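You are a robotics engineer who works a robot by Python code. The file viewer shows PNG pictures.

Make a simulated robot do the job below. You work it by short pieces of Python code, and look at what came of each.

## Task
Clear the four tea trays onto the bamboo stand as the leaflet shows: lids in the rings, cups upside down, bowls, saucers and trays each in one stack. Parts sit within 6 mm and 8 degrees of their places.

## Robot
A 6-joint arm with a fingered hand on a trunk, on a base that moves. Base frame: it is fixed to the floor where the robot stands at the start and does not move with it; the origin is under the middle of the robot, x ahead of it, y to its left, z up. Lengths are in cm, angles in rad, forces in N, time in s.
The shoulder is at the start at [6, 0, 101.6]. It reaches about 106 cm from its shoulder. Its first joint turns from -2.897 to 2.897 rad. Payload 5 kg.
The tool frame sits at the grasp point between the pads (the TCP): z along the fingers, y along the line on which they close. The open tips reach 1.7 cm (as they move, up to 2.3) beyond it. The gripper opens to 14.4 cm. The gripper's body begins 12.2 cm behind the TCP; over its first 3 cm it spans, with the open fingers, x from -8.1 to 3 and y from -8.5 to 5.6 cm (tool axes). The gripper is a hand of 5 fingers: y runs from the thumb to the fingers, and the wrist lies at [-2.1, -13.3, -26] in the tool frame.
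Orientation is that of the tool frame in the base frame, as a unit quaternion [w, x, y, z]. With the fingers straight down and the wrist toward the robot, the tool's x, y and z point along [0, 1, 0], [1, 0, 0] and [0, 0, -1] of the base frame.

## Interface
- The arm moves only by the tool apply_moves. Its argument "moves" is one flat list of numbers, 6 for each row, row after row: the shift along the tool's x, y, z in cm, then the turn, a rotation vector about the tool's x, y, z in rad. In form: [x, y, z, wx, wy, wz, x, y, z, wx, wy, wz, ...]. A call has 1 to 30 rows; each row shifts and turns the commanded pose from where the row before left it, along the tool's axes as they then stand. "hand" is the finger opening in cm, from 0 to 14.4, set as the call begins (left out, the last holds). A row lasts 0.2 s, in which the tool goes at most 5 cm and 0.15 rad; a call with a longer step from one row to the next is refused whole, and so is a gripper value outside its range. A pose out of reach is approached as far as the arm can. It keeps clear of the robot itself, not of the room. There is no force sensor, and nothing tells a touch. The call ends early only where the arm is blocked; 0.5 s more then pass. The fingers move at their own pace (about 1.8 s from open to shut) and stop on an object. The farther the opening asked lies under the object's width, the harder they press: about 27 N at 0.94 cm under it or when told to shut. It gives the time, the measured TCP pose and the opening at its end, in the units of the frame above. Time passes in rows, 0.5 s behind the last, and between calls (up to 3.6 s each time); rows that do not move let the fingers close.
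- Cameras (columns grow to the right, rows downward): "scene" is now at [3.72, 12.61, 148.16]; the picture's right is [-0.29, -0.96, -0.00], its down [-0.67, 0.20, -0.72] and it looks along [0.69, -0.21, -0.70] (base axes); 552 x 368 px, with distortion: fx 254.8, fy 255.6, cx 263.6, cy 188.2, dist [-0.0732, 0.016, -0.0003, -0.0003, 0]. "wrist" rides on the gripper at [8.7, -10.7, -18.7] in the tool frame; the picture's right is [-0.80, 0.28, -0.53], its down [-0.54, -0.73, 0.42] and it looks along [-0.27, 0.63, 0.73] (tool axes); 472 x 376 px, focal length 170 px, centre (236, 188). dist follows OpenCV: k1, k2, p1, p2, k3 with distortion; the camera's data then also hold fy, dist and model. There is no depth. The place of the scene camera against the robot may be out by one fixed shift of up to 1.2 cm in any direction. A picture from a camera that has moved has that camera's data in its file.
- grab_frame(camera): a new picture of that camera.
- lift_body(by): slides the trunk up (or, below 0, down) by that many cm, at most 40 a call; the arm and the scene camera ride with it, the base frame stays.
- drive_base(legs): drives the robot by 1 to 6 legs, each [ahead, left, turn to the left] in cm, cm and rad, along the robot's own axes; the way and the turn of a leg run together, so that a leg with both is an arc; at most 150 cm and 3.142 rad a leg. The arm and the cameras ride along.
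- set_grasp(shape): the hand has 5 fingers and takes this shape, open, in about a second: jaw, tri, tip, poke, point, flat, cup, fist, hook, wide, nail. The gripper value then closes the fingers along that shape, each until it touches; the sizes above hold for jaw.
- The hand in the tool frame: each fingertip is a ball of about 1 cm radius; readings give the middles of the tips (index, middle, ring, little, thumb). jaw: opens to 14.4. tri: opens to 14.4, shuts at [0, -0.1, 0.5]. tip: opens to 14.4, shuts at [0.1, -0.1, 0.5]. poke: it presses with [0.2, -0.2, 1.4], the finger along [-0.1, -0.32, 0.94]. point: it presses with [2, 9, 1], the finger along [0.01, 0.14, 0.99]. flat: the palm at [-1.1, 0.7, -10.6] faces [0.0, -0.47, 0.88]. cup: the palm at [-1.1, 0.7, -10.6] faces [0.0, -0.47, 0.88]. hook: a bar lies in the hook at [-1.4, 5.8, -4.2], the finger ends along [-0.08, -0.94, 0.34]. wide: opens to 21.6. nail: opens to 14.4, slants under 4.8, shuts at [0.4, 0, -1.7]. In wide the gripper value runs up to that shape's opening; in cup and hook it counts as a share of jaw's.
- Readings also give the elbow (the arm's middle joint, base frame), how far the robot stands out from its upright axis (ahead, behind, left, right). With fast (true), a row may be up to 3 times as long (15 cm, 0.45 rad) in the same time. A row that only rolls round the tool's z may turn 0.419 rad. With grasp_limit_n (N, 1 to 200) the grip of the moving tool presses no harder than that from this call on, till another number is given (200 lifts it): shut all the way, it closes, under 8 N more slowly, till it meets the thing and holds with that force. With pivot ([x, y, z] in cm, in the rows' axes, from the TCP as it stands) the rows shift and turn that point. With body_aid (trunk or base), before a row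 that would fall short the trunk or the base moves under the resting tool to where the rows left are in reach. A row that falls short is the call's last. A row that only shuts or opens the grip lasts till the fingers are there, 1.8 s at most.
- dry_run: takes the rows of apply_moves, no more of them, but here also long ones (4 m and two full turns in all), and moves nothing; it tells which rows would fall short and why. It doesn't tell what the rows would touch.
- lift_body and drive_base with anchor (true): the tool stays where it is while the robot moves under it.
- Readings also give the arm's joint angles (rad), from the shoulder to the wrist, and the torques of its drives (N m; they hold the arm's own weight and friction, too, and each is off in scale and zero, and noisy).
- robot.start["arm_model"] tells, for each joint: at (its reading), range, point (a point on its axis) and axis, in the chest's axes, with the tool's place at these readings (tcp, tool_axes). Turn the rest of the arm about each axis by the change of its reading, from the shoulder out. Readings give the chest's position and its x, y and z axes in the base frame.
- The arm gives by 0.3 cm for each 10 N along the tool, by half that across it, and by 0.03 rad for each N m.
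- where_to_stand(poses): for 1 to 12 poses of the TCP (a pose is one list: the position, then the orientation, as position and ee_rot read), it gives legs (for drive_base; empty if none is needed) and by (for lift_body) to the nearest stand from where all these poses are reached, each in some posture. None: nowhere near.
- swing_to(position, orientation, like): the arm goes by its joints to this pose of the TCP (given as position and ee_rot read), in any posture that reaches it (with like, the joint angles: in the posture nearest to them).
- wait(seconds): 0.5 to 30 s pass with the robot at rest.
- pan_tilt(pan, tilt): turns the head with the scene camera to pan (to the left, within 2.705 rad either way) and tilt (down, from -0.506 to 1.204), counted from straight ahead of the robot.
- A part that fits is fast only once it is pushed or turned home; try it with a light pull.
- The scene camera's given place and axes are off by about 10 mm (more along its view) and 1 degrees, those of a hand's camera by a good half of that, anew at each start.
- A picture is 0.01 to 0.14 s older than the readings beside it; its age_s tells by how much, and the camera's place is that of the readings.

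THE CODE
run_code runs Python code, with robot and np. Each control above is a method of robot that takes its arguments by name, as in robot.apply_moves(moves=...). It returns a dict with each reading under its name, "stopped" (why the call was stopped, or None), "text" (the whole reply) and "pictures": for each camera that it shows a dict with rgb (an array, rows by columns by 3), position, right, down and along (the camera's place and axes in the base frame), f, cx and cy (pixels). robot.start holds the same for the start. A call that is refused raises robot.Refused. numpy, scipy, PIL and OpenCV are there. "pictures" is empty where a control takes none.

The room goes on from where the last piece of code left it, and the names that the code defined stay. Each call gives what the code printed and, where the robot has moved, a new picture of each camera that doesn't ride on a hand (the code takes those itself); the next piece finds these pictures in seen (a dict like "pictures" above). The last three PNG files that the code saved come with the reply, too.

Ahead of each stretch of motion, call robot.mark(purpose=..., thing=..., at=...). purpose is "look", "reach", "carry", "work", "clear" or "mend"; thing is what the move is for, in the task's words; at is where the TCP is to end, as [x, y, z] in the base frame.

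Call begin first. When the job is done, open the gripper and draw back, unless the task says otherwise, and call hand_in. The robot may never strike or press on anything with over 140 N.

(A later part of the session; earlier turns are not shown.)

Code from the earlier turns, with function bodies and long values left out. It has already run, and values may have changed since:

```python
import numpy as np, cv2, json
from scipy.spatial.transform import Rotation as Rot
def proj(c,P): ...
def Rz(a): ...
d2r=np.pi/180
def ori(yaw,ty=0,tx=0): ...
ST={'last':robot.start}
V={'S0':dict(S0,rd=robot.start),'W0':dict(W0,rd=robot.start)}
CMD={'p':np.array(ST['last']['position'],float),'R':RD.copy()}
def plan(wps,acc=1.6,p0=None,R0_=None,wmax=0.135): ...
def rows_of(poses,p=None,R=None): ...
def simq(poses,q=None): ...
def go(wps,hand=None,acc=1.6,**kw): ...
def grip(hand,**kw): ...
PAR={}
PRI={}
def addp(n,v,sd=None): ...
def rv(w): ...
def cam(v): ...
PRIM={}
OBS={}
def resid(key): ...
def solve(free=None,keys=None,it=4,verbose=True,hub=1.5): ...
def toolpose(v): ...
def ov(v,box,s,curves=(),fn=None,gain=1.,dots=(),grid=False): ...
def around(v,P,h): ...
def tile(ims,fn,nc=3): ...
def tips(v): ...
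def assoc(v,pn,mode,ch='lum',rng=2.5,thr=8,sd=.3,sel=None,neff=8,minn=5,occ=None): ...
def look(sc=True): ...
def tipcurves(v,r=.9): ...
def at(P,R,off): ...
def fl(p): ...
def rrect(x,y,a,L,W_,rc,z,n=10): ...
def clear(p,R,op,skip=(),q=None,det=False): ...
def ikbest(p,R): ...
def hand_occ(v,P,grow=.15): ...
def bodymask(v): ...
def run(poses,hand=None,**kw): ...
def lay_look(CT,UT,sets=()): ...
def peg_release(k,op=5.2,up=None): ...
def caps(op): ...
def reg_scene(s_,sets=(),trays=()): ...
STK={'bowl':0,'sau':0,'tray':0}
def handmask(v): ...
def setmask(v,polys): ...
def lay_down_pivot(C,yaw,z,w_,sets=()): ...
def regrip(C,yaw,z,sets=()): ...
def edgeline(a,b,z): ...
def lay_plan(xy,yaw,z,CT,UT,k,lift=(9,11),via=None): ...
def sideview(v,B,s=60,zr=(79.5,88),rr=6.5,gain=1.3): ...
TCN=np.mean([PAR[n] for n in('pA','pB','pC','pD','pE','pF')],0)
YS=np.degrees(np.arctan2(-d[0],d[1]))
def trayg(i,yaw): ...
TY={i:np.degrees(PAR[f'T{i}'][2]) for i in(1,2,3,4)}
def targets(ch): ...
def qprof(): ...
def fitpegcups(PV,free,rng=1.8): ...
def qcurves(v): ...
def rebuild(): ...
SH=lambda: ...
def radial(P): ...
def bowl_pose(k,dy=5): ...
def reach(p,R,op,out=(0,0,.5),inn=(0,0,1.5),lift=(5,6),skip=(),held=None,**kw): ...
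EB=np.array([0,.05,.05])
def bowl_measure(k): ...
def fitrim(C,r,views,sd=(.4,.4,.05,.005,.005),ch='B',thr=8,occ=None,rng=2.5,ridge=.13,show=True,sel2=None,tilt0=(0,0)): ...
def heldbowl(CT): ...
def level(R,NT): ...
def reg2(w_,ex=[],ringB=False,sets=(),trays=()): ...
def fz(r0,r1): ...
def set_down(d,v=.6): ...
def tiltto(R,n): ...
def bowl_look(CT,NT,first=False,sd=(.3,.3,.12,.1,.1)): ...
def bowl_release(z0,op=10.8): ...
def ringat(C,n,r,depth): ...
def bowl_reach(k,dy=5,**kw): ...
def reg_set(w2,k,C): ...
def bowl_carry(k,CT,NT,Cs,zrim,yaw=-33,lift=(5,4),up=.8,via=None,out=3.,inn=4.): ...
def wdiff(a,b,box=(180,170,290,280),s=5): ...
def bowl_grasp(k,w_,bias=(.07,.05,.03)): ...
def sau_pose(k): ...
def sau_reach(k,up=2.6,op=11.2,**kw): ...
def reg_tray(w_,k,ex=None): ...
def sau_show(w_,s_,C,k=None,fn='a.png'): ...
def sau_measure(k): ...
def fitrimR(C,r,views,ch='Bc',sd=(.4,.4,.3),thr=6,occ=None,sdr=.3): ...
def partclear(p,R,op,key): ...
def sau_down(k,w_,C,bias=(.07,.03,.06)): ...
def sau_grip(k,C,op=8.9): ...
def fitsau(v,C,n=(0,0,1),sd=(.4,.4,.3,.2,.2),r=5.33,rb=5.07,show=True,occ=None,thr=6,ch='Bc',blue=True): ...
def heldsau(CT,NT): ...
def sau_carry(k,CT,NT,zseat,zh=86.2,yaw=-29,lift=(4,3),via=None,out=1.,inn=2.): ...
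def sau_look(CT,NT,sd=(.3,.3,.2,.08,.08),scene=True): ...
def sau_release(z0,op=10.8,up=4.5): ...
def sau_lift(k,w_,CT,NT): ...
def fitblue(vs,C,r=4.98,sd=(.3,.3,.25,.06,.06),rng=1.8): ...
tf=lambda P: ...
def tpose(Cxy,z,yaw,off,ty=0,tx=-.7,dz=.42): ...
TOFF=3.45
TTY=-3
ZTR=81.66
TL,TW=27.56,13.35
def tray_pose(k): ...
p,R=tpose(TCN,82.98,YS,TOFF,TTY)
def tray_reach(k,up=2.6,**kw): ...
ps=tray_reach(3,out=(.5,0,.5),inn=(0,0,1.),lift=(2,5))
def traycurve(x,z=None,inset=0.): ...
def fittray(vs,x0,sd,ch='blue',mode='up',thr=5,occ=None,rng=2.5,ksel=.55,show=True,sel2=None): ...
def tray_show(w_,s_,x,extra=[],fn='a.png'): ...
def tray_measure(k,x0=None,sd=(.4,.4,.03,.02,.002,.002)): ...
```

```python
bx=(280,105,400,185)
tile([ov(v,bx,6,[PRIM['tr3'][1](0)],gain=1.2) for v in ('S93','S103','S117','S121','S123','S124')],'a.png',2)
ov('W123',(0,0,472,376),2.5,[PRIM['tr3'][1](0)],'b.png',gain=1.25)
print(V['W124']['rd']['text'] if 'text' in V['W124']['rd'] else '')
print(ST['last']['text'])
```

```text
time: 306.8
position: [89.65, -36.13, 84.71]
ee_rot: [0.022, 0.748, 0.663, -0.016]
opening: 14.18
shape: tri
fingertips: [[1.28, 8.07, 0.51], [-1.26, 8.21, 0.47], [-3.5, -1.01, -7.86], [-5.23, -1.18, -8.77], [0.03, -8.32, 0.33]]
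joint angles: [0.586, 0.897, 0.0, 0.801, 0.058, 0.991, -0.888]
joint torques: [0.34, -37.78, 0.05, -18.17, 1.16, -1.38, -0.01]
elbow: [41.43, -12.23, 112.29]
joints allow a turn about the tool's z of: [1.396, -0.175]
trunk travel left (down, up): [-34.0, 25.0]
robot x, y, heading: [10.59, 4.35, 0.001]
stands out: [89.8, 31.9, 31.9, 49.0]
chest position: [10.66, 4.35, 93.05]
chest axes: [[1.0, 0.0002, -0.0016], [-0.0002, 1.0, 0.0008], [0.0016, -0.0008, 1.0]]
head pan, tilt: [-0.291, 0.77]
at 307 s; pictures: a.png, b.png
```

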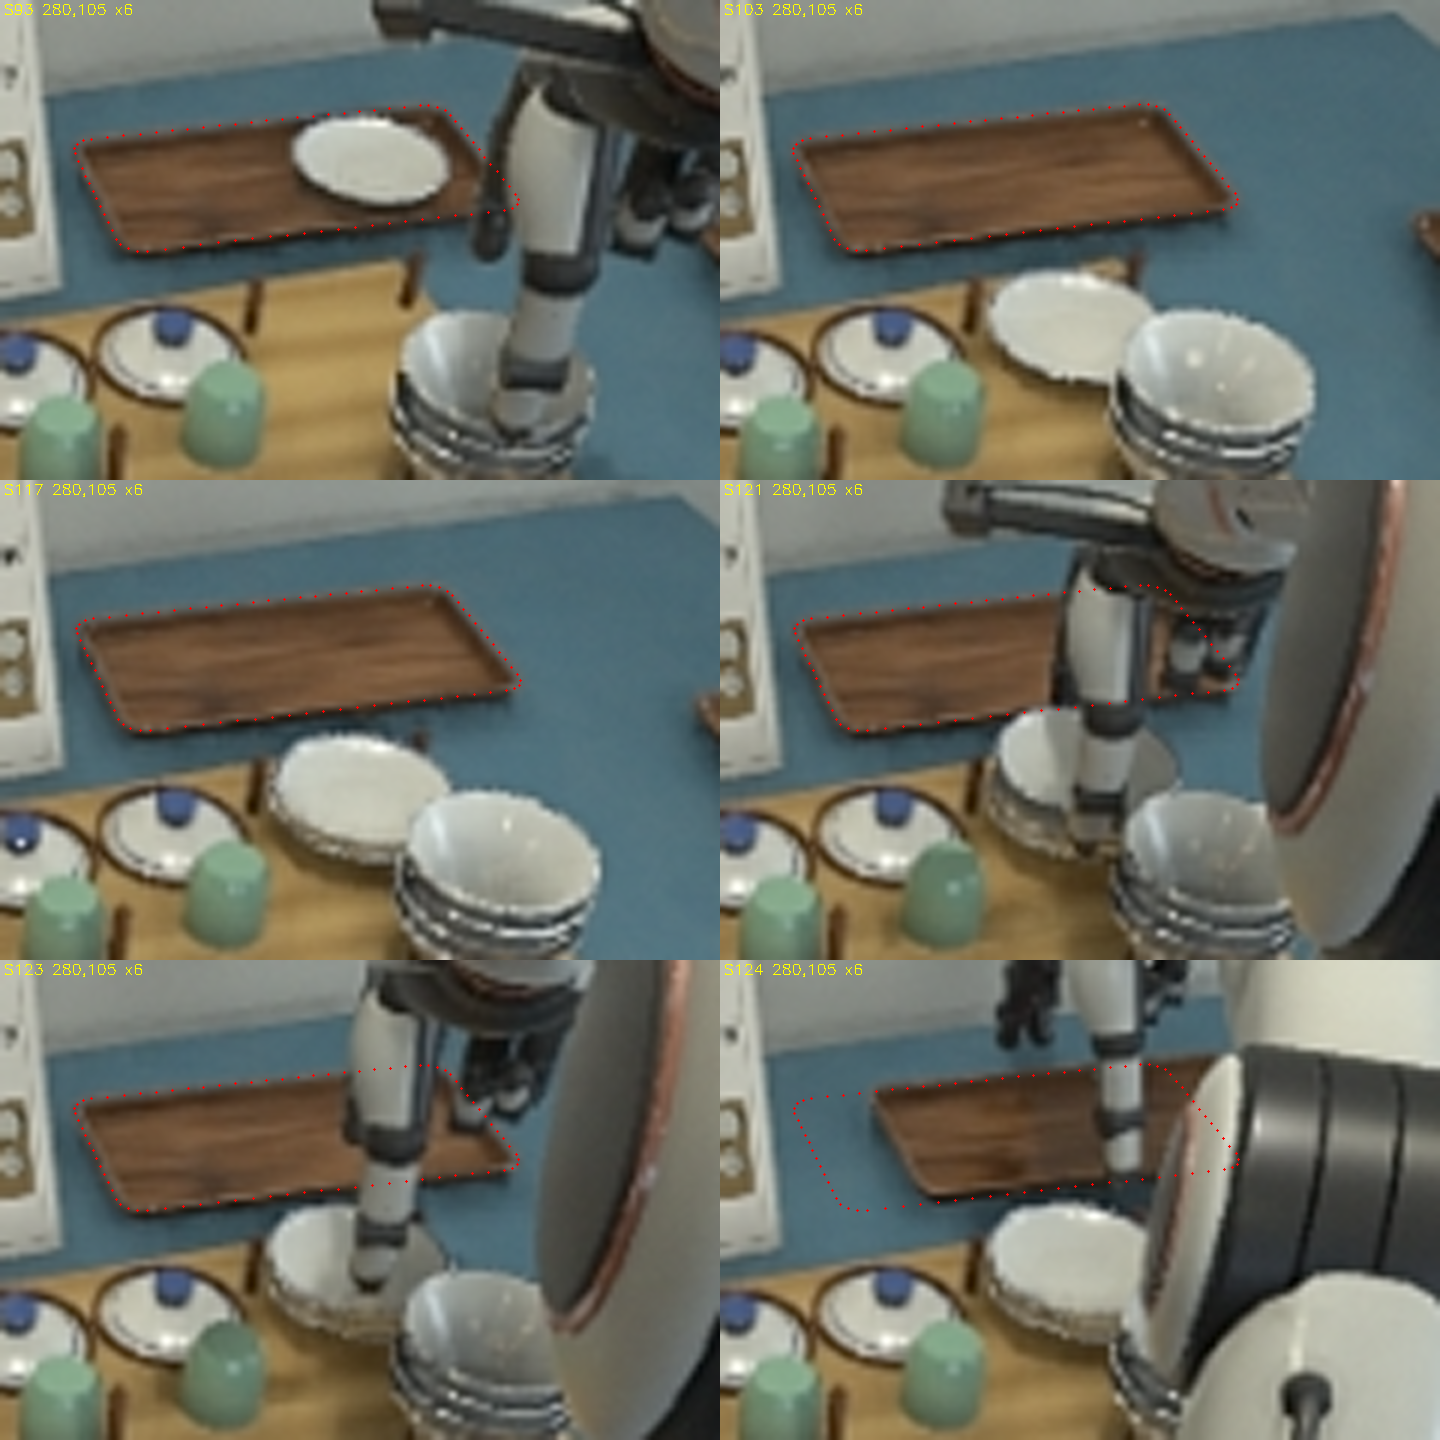

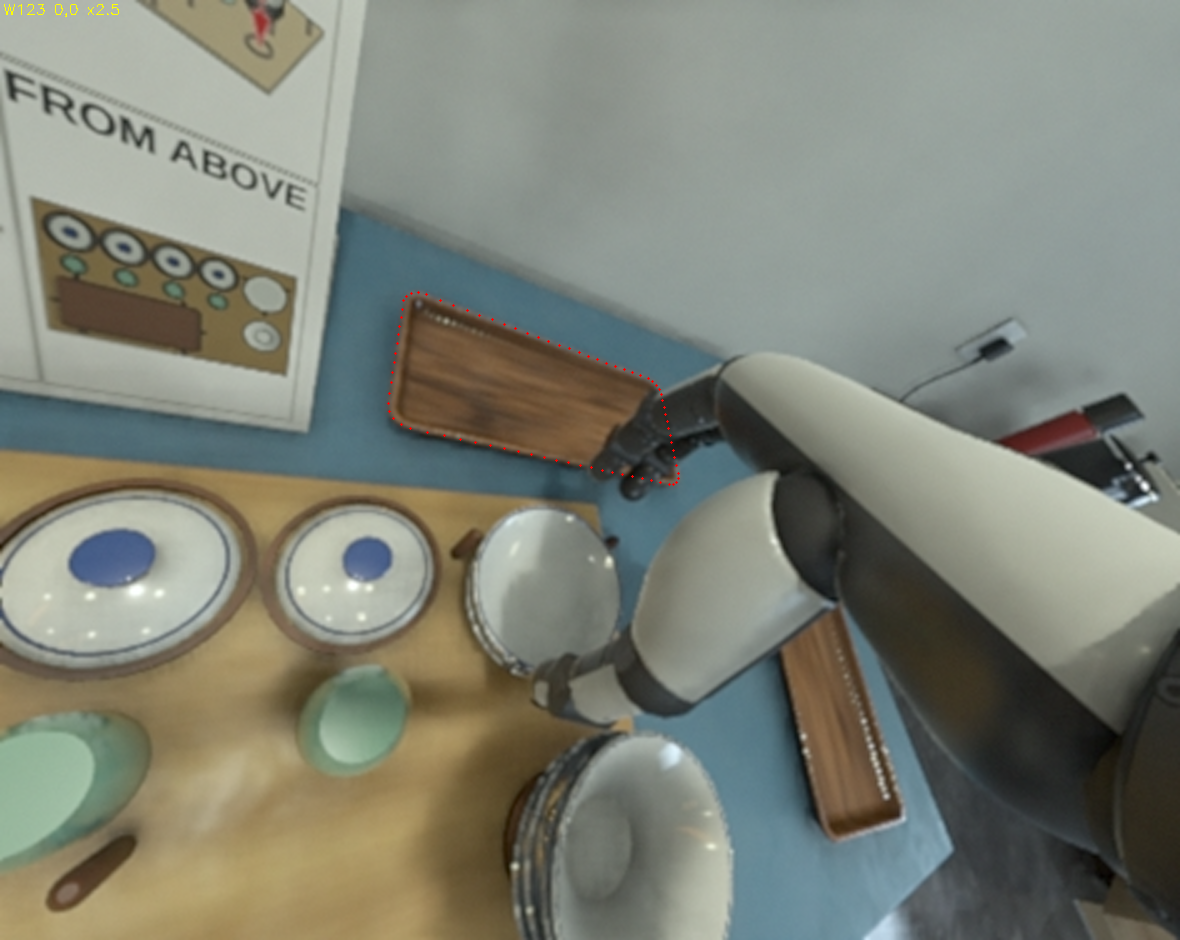

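```python
w_,s_=look()
def backproj(v,uv,z):
    c=cam(v); P=np.array([*PAR['T3'][:2],z])
    from scipy.optimize import least_squares
    r=least_squares(lambda xy:proj(c,np.array([*xy,z]))-uv,P[:2]); return r.x
cs=[backproj(w_,np.array(u)/3,ZTR) for u in ((553,458),(395,660),(875,917))]; print(cs)
d=cs[1]-cs[2]; a=np.arctan2(d[1],d[0])-np.pi; cen=(cs[0]+cs[2])/2; print(cen,a/d2r)
x=fittray([w_],[*cen,ZTR,a,0,0],(.6,.6,.03,.04,.002,.002),rng=5)
x=fittray([w_],x,(.4,.4,.2,.02,.004,.004)); print('moved by',x[:2]-PAR['T3'][:2],(x[3]-PAR['T3'][2])/d2r)
tray_show(w_,s_,x); tile(wdiff('W124',w_,(100,120,340,340),2.5),'c.png')
```

```text
view 125: tool [ 89.65 -35.99  84.56] err [-0.18  0.05 -0.07] rot [ 0.    0.05 -0.09] tips [1.28, 8.07, 0.51] [-1.26, 8.21, 0.47] [0.03, -8.32, 0.33]
[array([ 98.26, -25.66]), array([ 85.87, -24.13]), array([ 82.38, -50.64])]
[ 90.32 -38.15] -97.49405586767465
tray [ 90.41 -38.16  81.66] yaw,tilt [-96.72   0.01  -0.02] sd [0.02 0.02 0.02] [0.11 0.1  0.1 ] [('W125', 52, -0.0, 0.4)]
tray [ 90.41 -38.16  81.65] yaw,tilt [-96.71   0.02  -0.07] sd [0.02 0.02 0.04] [0.12 0.18 0.18] [('W125', 52, -0.0, 0.4)]
moved by [ 0.07 -5.56] 0.05645163018401965
at 307 s; pictures: a.png, b.png, c.png
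```

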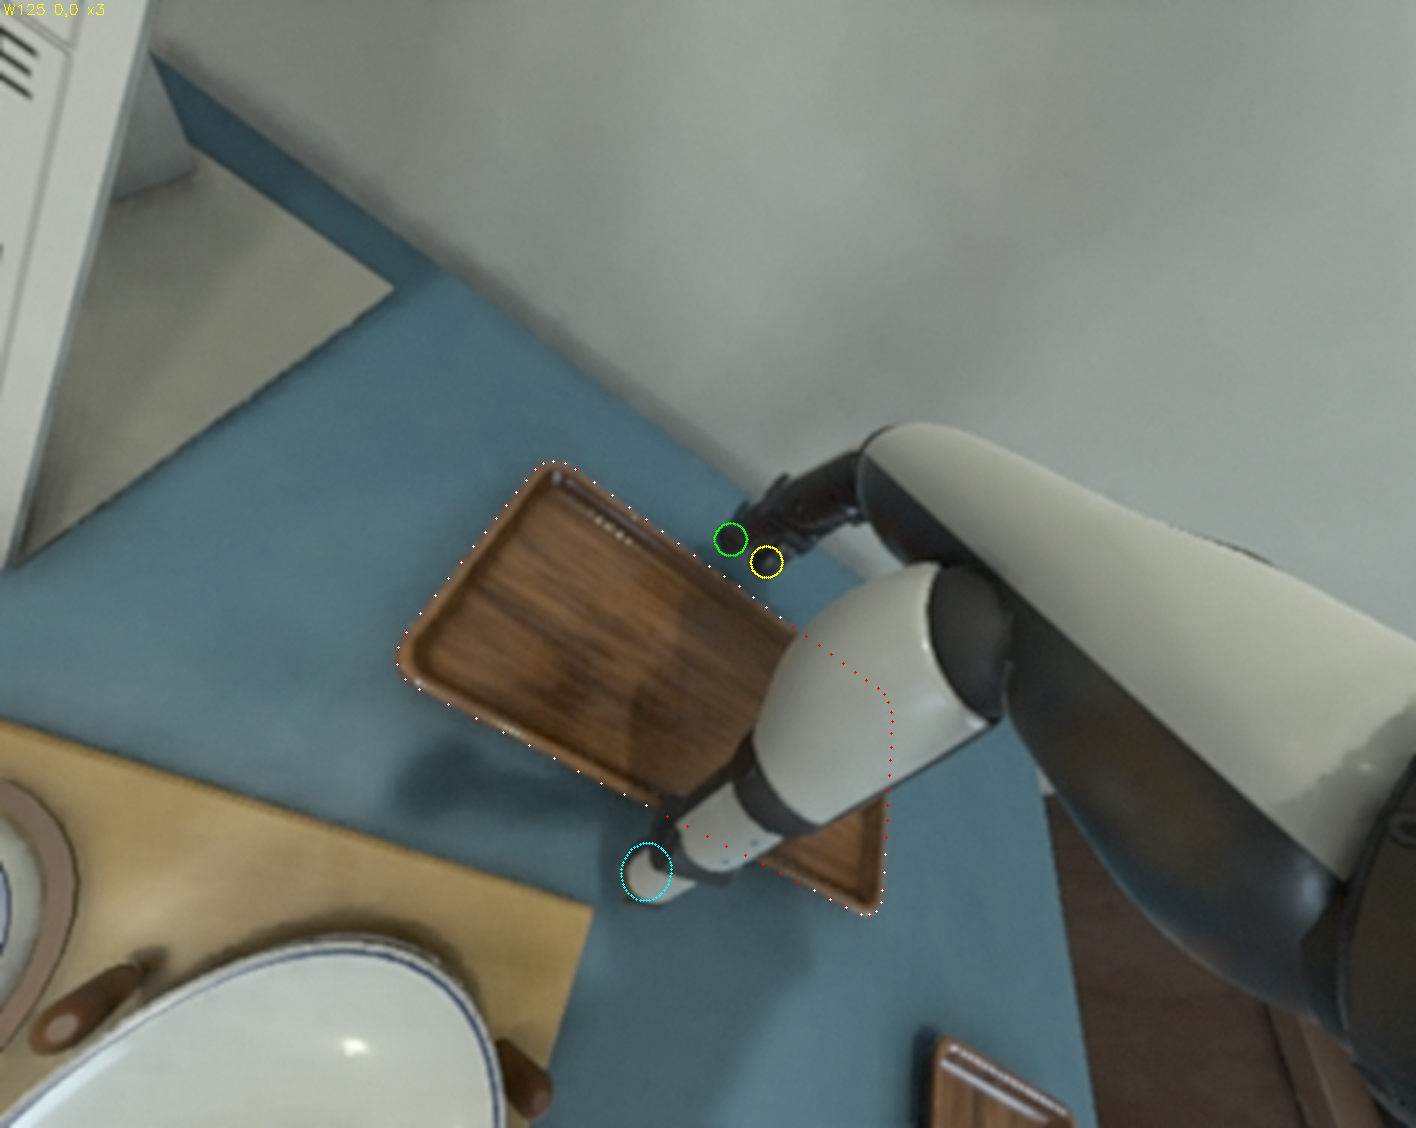

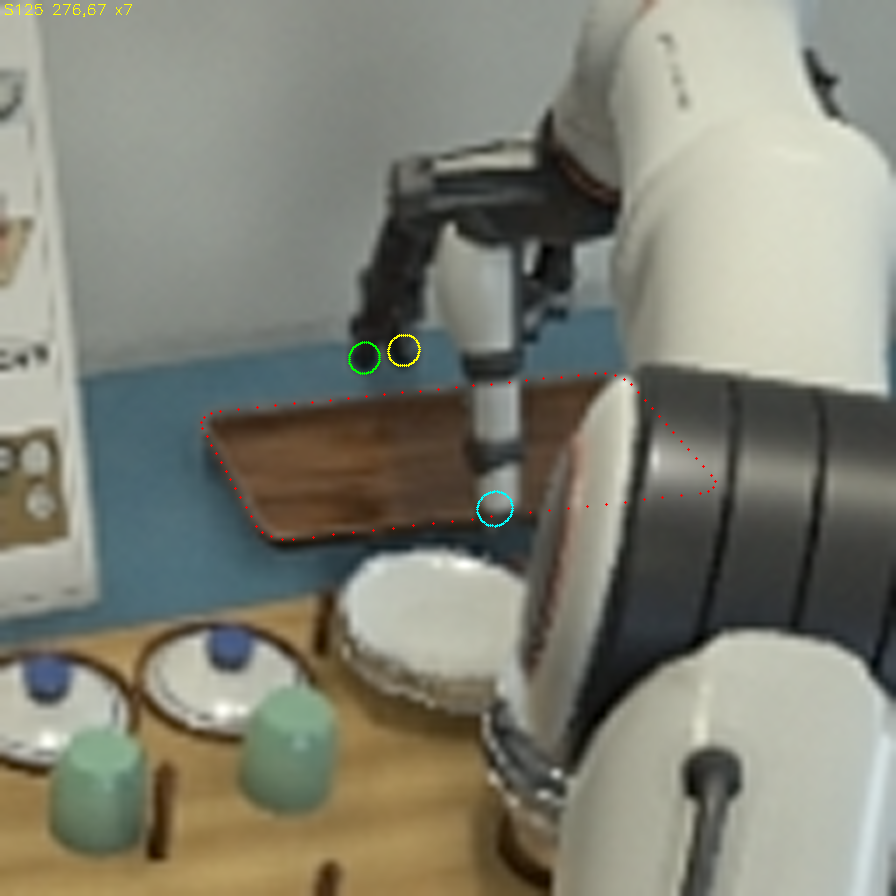

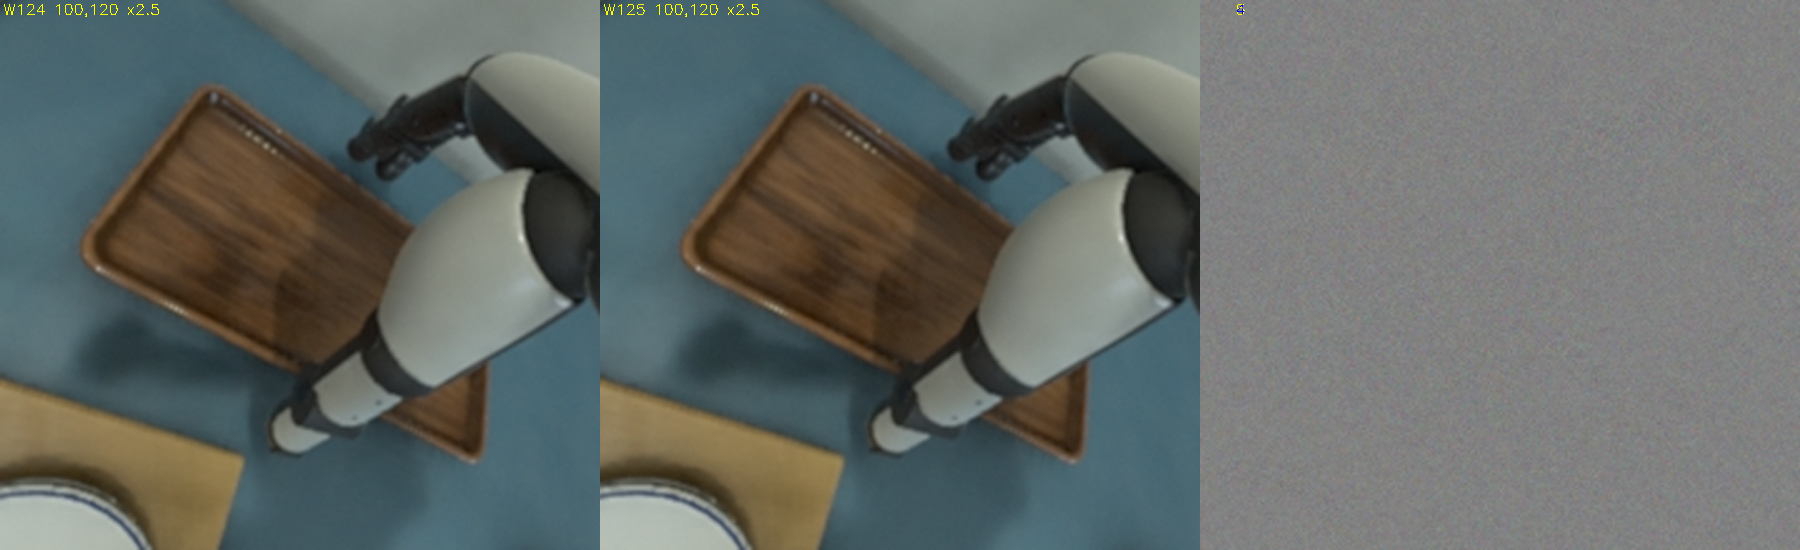

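```python
PAR['T3'][:]=[x[0],x[1],x[3]]; PRI['T3']=(PAR['T3'].copy(),PRI['T3'][1])
for k_ in [k_ for k_ in OBS if k_[1]=='tr3']: del OBS[k_]
def tpose(Cxy,z,yaw,off,ty=0,tx=-.5,dz=.38):
    R0_=ori(yaw,0,0); G=np.array([*Cxy,z])-R0_[:,0]*off; R=ori(yaw,ty,tx)
    return at(G,R,[0,.05,dz]),R
p,R=tray_pose(3); print(p,ikbest(p,R),clear(p,R,14.4,det=True))
robot.mark(purpose='reach',thing='tray 3, at its new place',at=fl(p))
go([(p+[0,0,2.2],R,1.,3.),(p+[0,0,1.6],None,0,1.5)])
w_,x=tray_measure(3,sd=(.4,.4,.1,.02,.002,.002))
p_,R_=toolpose(w_); print('grip target - tool',tpose(x[:2],x[2],x[3]/d2r+90,TOFF,TTY)[0]-p_)
```

```text
[ 89.96 -41.56  82.04] [ 0.65  1.15  0.    0.42  0.01  1.17 -0.97] [(0.4, 'table', 'thumbtip'), (0.48, 'tray3', 'indextip'), (4.9, 'stand', 'thumbtip')]
t 308.1 p [89.95, -41.57, 83.76] err [-0.01 -0.01  0.12] rot [ 0.02 -0.09 -0.11] open 14.18 J [0.646, 1.175, 0.0, 0.328, -0.026, 1.241, -0.96] tau [0.12, -40.23, -0.22, -17.72, 1.18, -1.34, -0.01]
view 126: tool [ 89.97 -41.65  83.6 ] err [ 0.02 -0.09 -0.04] rot [ 0.16 -0.11 -0.06] tips [1.28, 8.07, 0.51] [-1.26, 8.21, 0.47] [0.03, -8.32, 0.33]
tray [ 90.38 -38.82  81.62] yaw,tilt [-96.62   0.03  -0.05] sd [0.02 0.02 0.03] [0.11 0.11 0.1 ] [('W126', 55, -0.0, 0.6)]
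vs model [-0.03 -0.66] 0.09097507101422377
grip target - tool [-0.04 -0.57 -1.6 ]
at 308 s; pictures: scene, a.png, b.png
```

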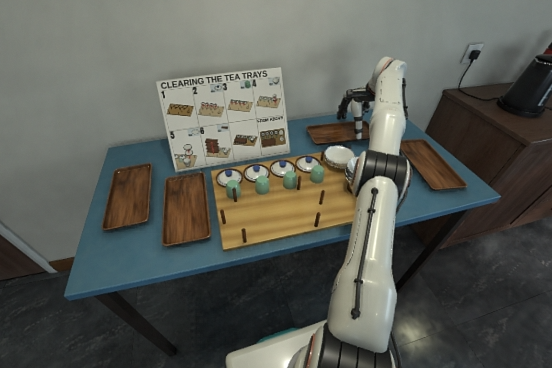

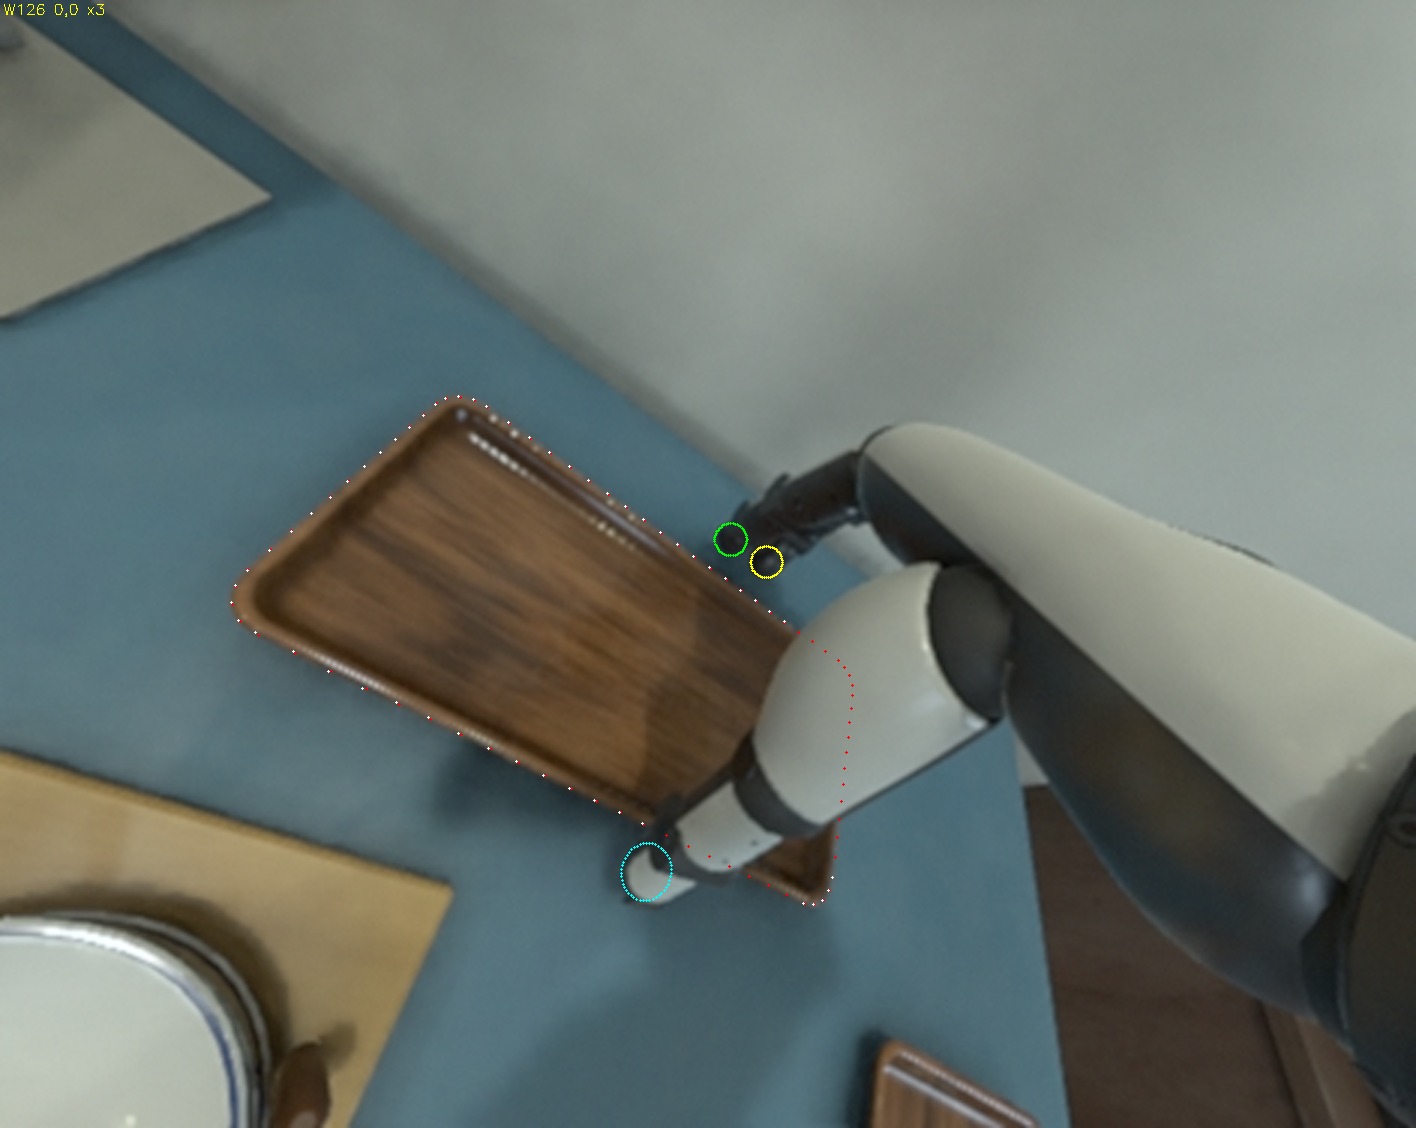

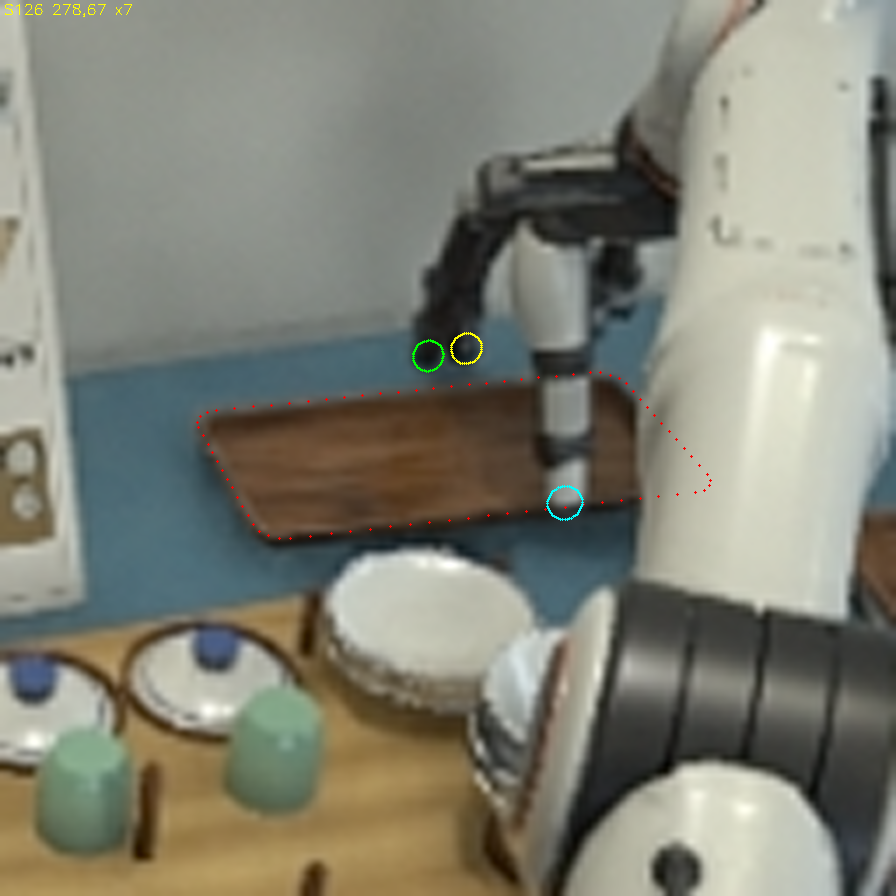

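```python
PAR['T3'][:]=[x[0],x[1],x[3]]
p,R=tray_pose(3); print(p)
ps=plan([(p+[0,0,.8],R,.5,1.2),(p,None,0,.8)]); ps2=plan([(p+[-.2,.1,1.2],None,0,1.)],p0=p,R0_=R)+plan([(p+[-3,1.5,4],None,0,2.)],p0=p+[-.2,.1,1.2],R0_=R)
Q,e=simq(ps+ps2); print(e,np.array(Q)[:,3].round(2)); print(robot.dry_run(moves=rows_of(ps+ps2))['text'])
w2,s2=look(); tile(wdiff(w_,w2,(60,120,300,340),2.5),'c.png')
```

```text
[ 89.93 -42.22  82.04]
0.00026472955866008196 [0.3  0.3  0.34 0.33 0.33 0.44 0.58 0.68 0.72]
every row is in reach
fingertips at the last pose, as now bent (base frame): [[95.2, -40.4, 85.6], [95.0, -42.9, 85.8], [85.6, -43.7, 94.2], [85.2, -45.3, 95.2], [78.8, -39.8, 85.7]]
view 127: tool [ 89.97 -41.65  83.6 ] err [ 0.02 -0.09 -0.04] rot [ 0.16 -0.11 -0.06] tips [1.28, 8.07, 0.51] [-1.26, 8.21, 0.47] [0.03, -8.32, 0.33]
at 308 s; pictures: scene, c.png
```

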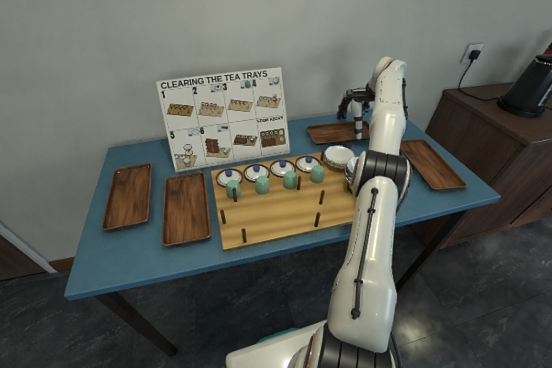

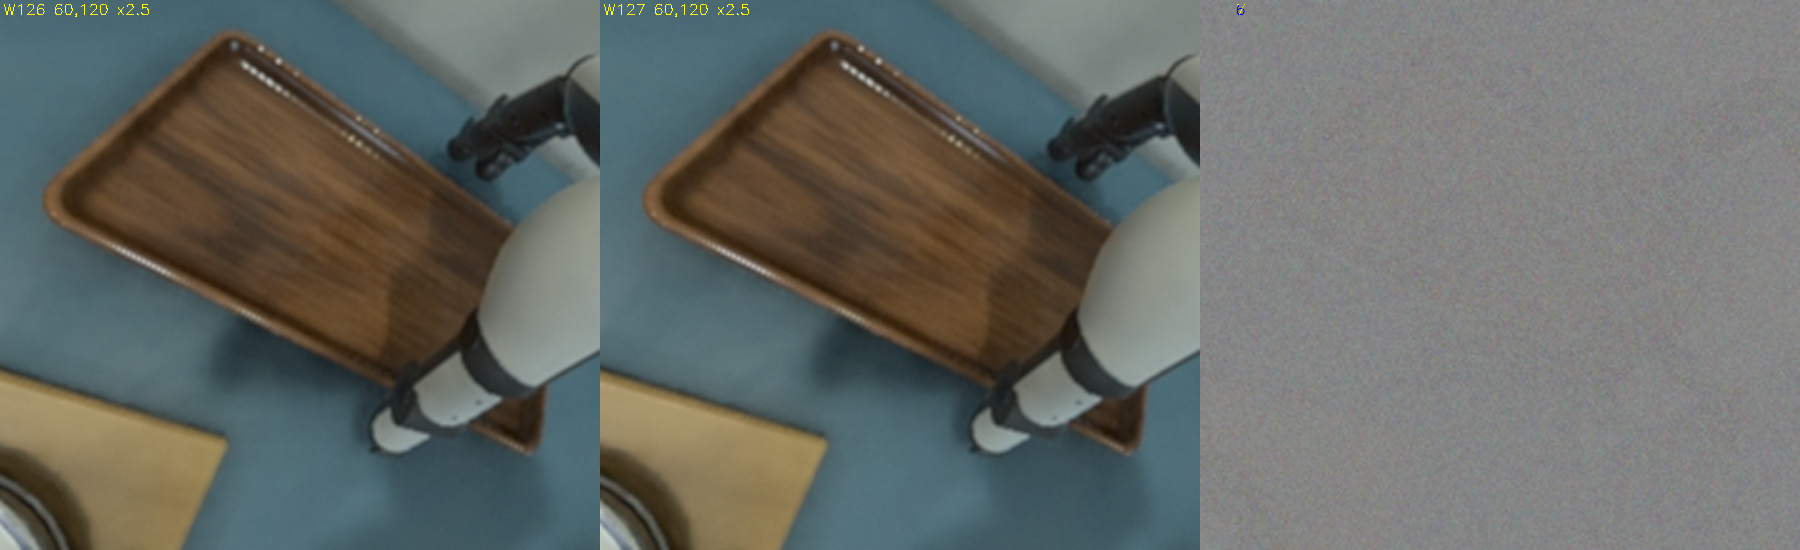

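```python
def tray_check(k,w_,x):
    p_,R_=toolpose(w_); u=np.array([-np.sin(x[3]),np.cos(x[3]),0]); a_=np.array([np.cos(x[3]),np.sin(x[3]),0])
    T_=tips(w_)[[0,1,4]]-x[:3]; print('tips across',T_@u,'along',T_@a_,'over rim',T_[:,2],'yaw diff',(np.degrees(np.arctan2(R_[1,1],R_[0,1])-x[3])+90+90)%180-90)
robot.mark(purpose='reach',thing='tray 3, at its new place',at=fl(p))
run(ps); w_,x=tray_measure(3,sd=(.4,.4,.1,.02,.002,.002)); tray_check(3,w_,x)
```

```text
t 309.2 p [89.99, -42.24, 82.01] err [ 0.06 -0.02 -0.03] rot [ 0.11 -0.01 -0.28] open 14.18 J [0.651, 1.204, 0.0, 0.311, -0.017, 1.23, -0.967] tau [0.22, -40.99, 0.13, -17.79, 1.23, -1.27, 0.0]
view 128: tool [ 90.02 -42.13  81.93] err [ 0.09  0.09 -0.11] rot [ 0.15 -0.02 -0.19] tips [1.28, 8.07, 0.51] [-1.26, 8.21, 0.47] [0.03, -8.32, 0.33]
tray [ 90.42 -38.74  81.58] yaw,tilt [-96.67   0.01  -0.04] sd [0.02 0.02 0.03] [0.1  0.11 0.1 ] [('W128', 56, -0.0, 0.6)]
vs model [0.04 0.08] -0.043887375223723164
tips across [ 8.07  8.2  -8.33] along [2.18 4.72 3.38] over rim [-0.16  0.01 -0.06] yaw diff -0.12600403605182464
at 309 s; pictures: scene, a.png, b.png
```

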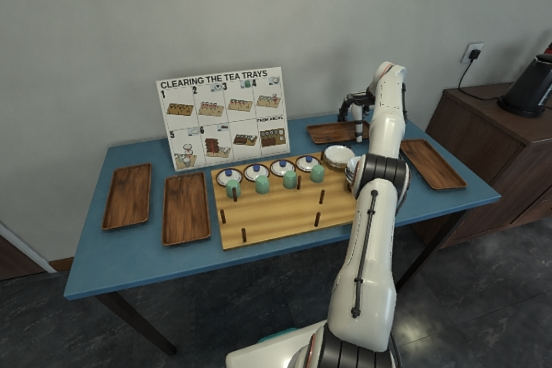

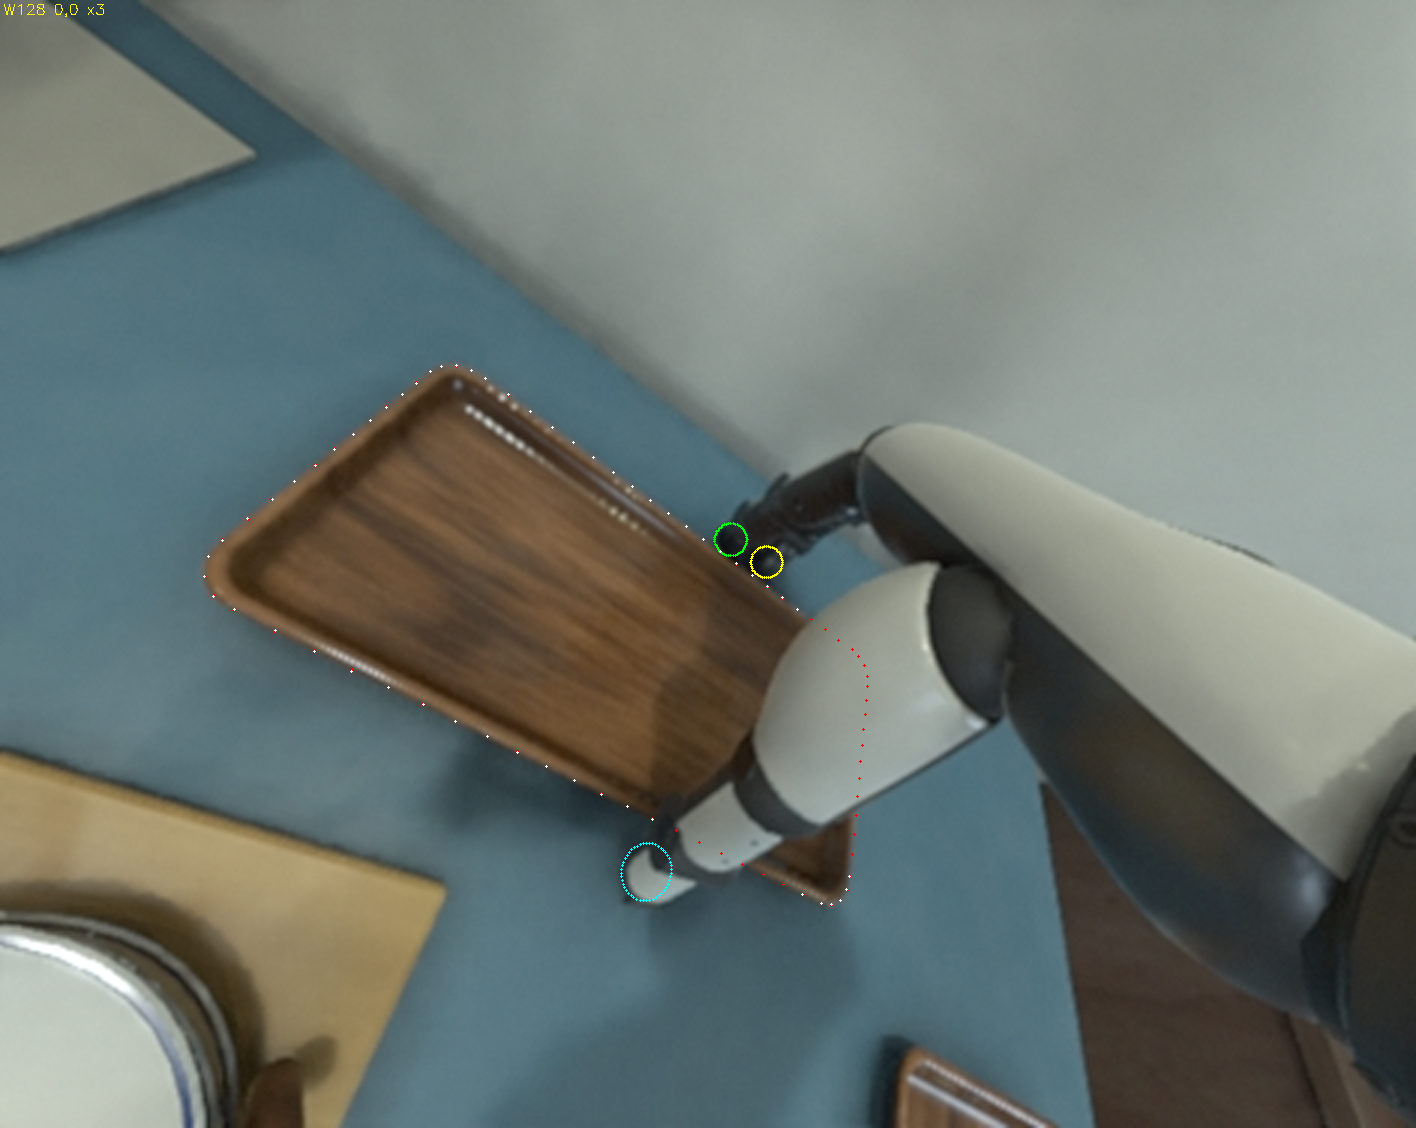

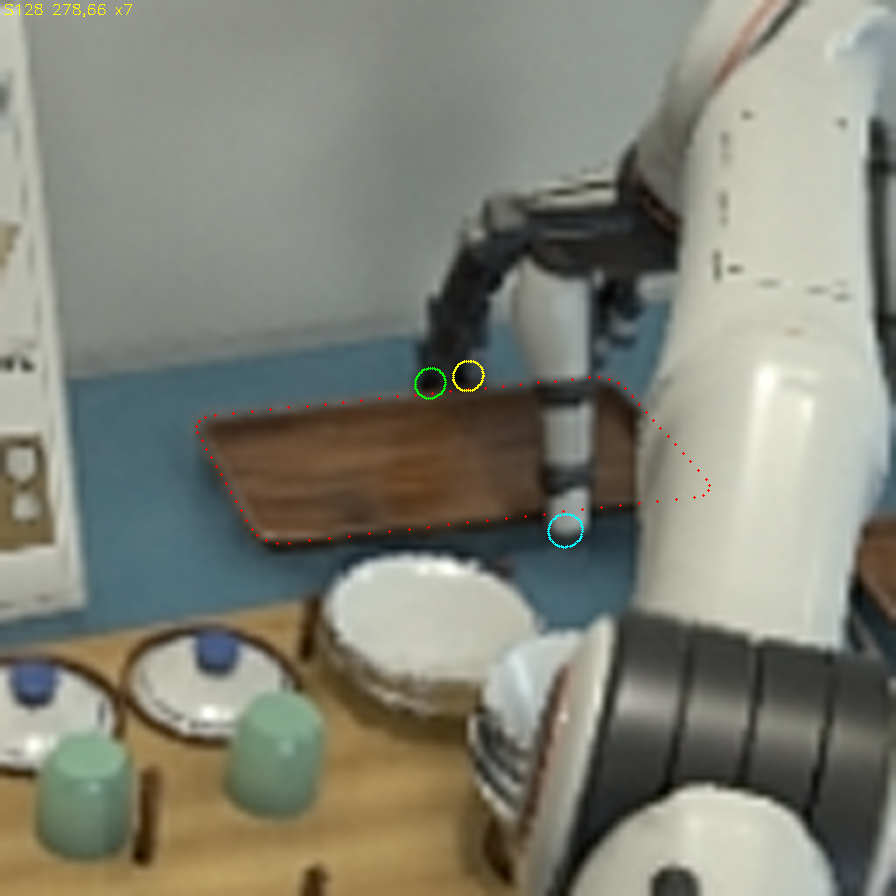

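```python
def xpose(x): return x[:3].copy(),rv(np.array([x[4],x[5],0.]))@Rz(x[3])
def xfrom(C,M):
    n=M[:,2]; T_=tiltto(np.eye(3),n); v=Rot.from_matrix(T_).as_rotvec(); Y=T_.T@M
    return np.array([*C,np.arctan2(Y[1,0],Y[0,0]),v[0],v[1]])
def intool(v,x):
    p_,R_=toolpose(v); C,M=xpose(x); G=(R_.T@(C-p_),R_.T@M); print('in tool',G[0],'normal',G[1][:,2],'long axis',G[1][:,0]); return G
def predx(v,G):
    p_,R_=toolpose(v); return xfrom(p_+R_@G[0],R_@G[1])
def tray_grip(k,x,op=11.7,f=20):
    r=grip(op,grasp_limit_n=f); w_,s_=look(); x=fittray([w_],x,(.3,.3,.1,.02,.01,.01)); G=intool(w_,x); tray_check(k,w_,x); return w_,x,G
def tray_lift(k,w0,G,d=(0,0,1.2)):
    robot.mark(purpose='carry',thing=f'tray {k} between the six pins',at=fl(tpose(TCN,83+.9*STK['tray'],YS,TOFF,TTY)[0]))
    go([(CMD['p']+d,None,0,.8)])
    w_,s_=look(); x=fittray([w_],predx(w_,G),(.4,.4,.3,.03,.08,.08),rng=4); G=intool(w_,x); tray_check(k,w_,x); tray_show(w_,s_,x)
    tile(wdiff(w0,w_,(60,110,300,330),2.5),'c.png'); return w_,x,G
w_,x,G0=tray_grip(3,x)
assert 12.2<ST['last']['opening']<13.6
w_,x,G=tray_lift(3,w_,G0,d=(-.3,.15,1.3))
```

```text
t 310.1 p [89.97, -42.19, 82.03] err [ 0.04  0.03 -0.01] rot [ 0.12  0.15 -0.29] open 12.88 J [0.651, 1.203, 0.0, 0.309, -0.021, 1.232, -0.965] tau [-0.15, -39.42, -0.01, -18.07, 1.27, -1.29, -0.01]
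view 129: tool [ 89.93 -42.18  81.96] err [-0.01  0.04 -0.08] rot [ 0.03  0.09 -0.28] tips [1.26, 7.29, 0.65] [-1.19, 7.42, 0.69] [-0.06, -7.48, 0.48]
tray [ 90.39 -38.78  81.56] yaw,tilt [-96.77  -0.03  -0.07] sd [0.02 0.03 0.03] [0.14 0.33 0.27] [('W129', 51, 0.0, 0.5)]
in tool [3.44 0.05 0.23] normal [-0.05  0.01 -1.  ] long axis [-1.    0.    0.05]
tips across [ 7.24  7.36 -7.53] along [2.22 4.67 3.5 ] over rim [-0.26 -0.17 -0.12] yaw diff -0.10776118553172864
t 311.7 p [89.6, -42.05, 83.31] err [-0.03  0.02 -0.03] rot [ 0.11 -0.01 -0.28] open 12.79 J [0.653, 1.145, 0.0, 0.389, -0.007, 1.206, -0.969] tau [-0.02, -41.99, -0.06, -19.12, 1.57, -1.32, 0.05]
view 130: tool [ 89.52 -41.9   83.27] err [-0.11  0.17 -0.07] rot [ 0.08  0.02 -0.23] tips [1.26, 7.29, 0.65] [-1.17, 7.31, 0.53] [-0.02, -7.52, 0.41]
tray [ 89.98 -38.5   82.8 ] yaw,tilt [-96.72  -1.52   0.11] sd [0.02 0.05 0.04] [0.17 0.46 0.35] [('W130', 52, 0.0, 0.5)]
in tool [3.44 0.06 0.3 ] normal [-0.02  0.01 -1.  ] long axis [-1.    0.    0.02]
tips across [ 7.23  7.24 -7.58] along [2.21 4.63 3.45] over rim [-0.18  0.06  0.01] yaw diff -0.10689060235540637
at 312 s; pictures: scene, a.png, b.png, c.png
```

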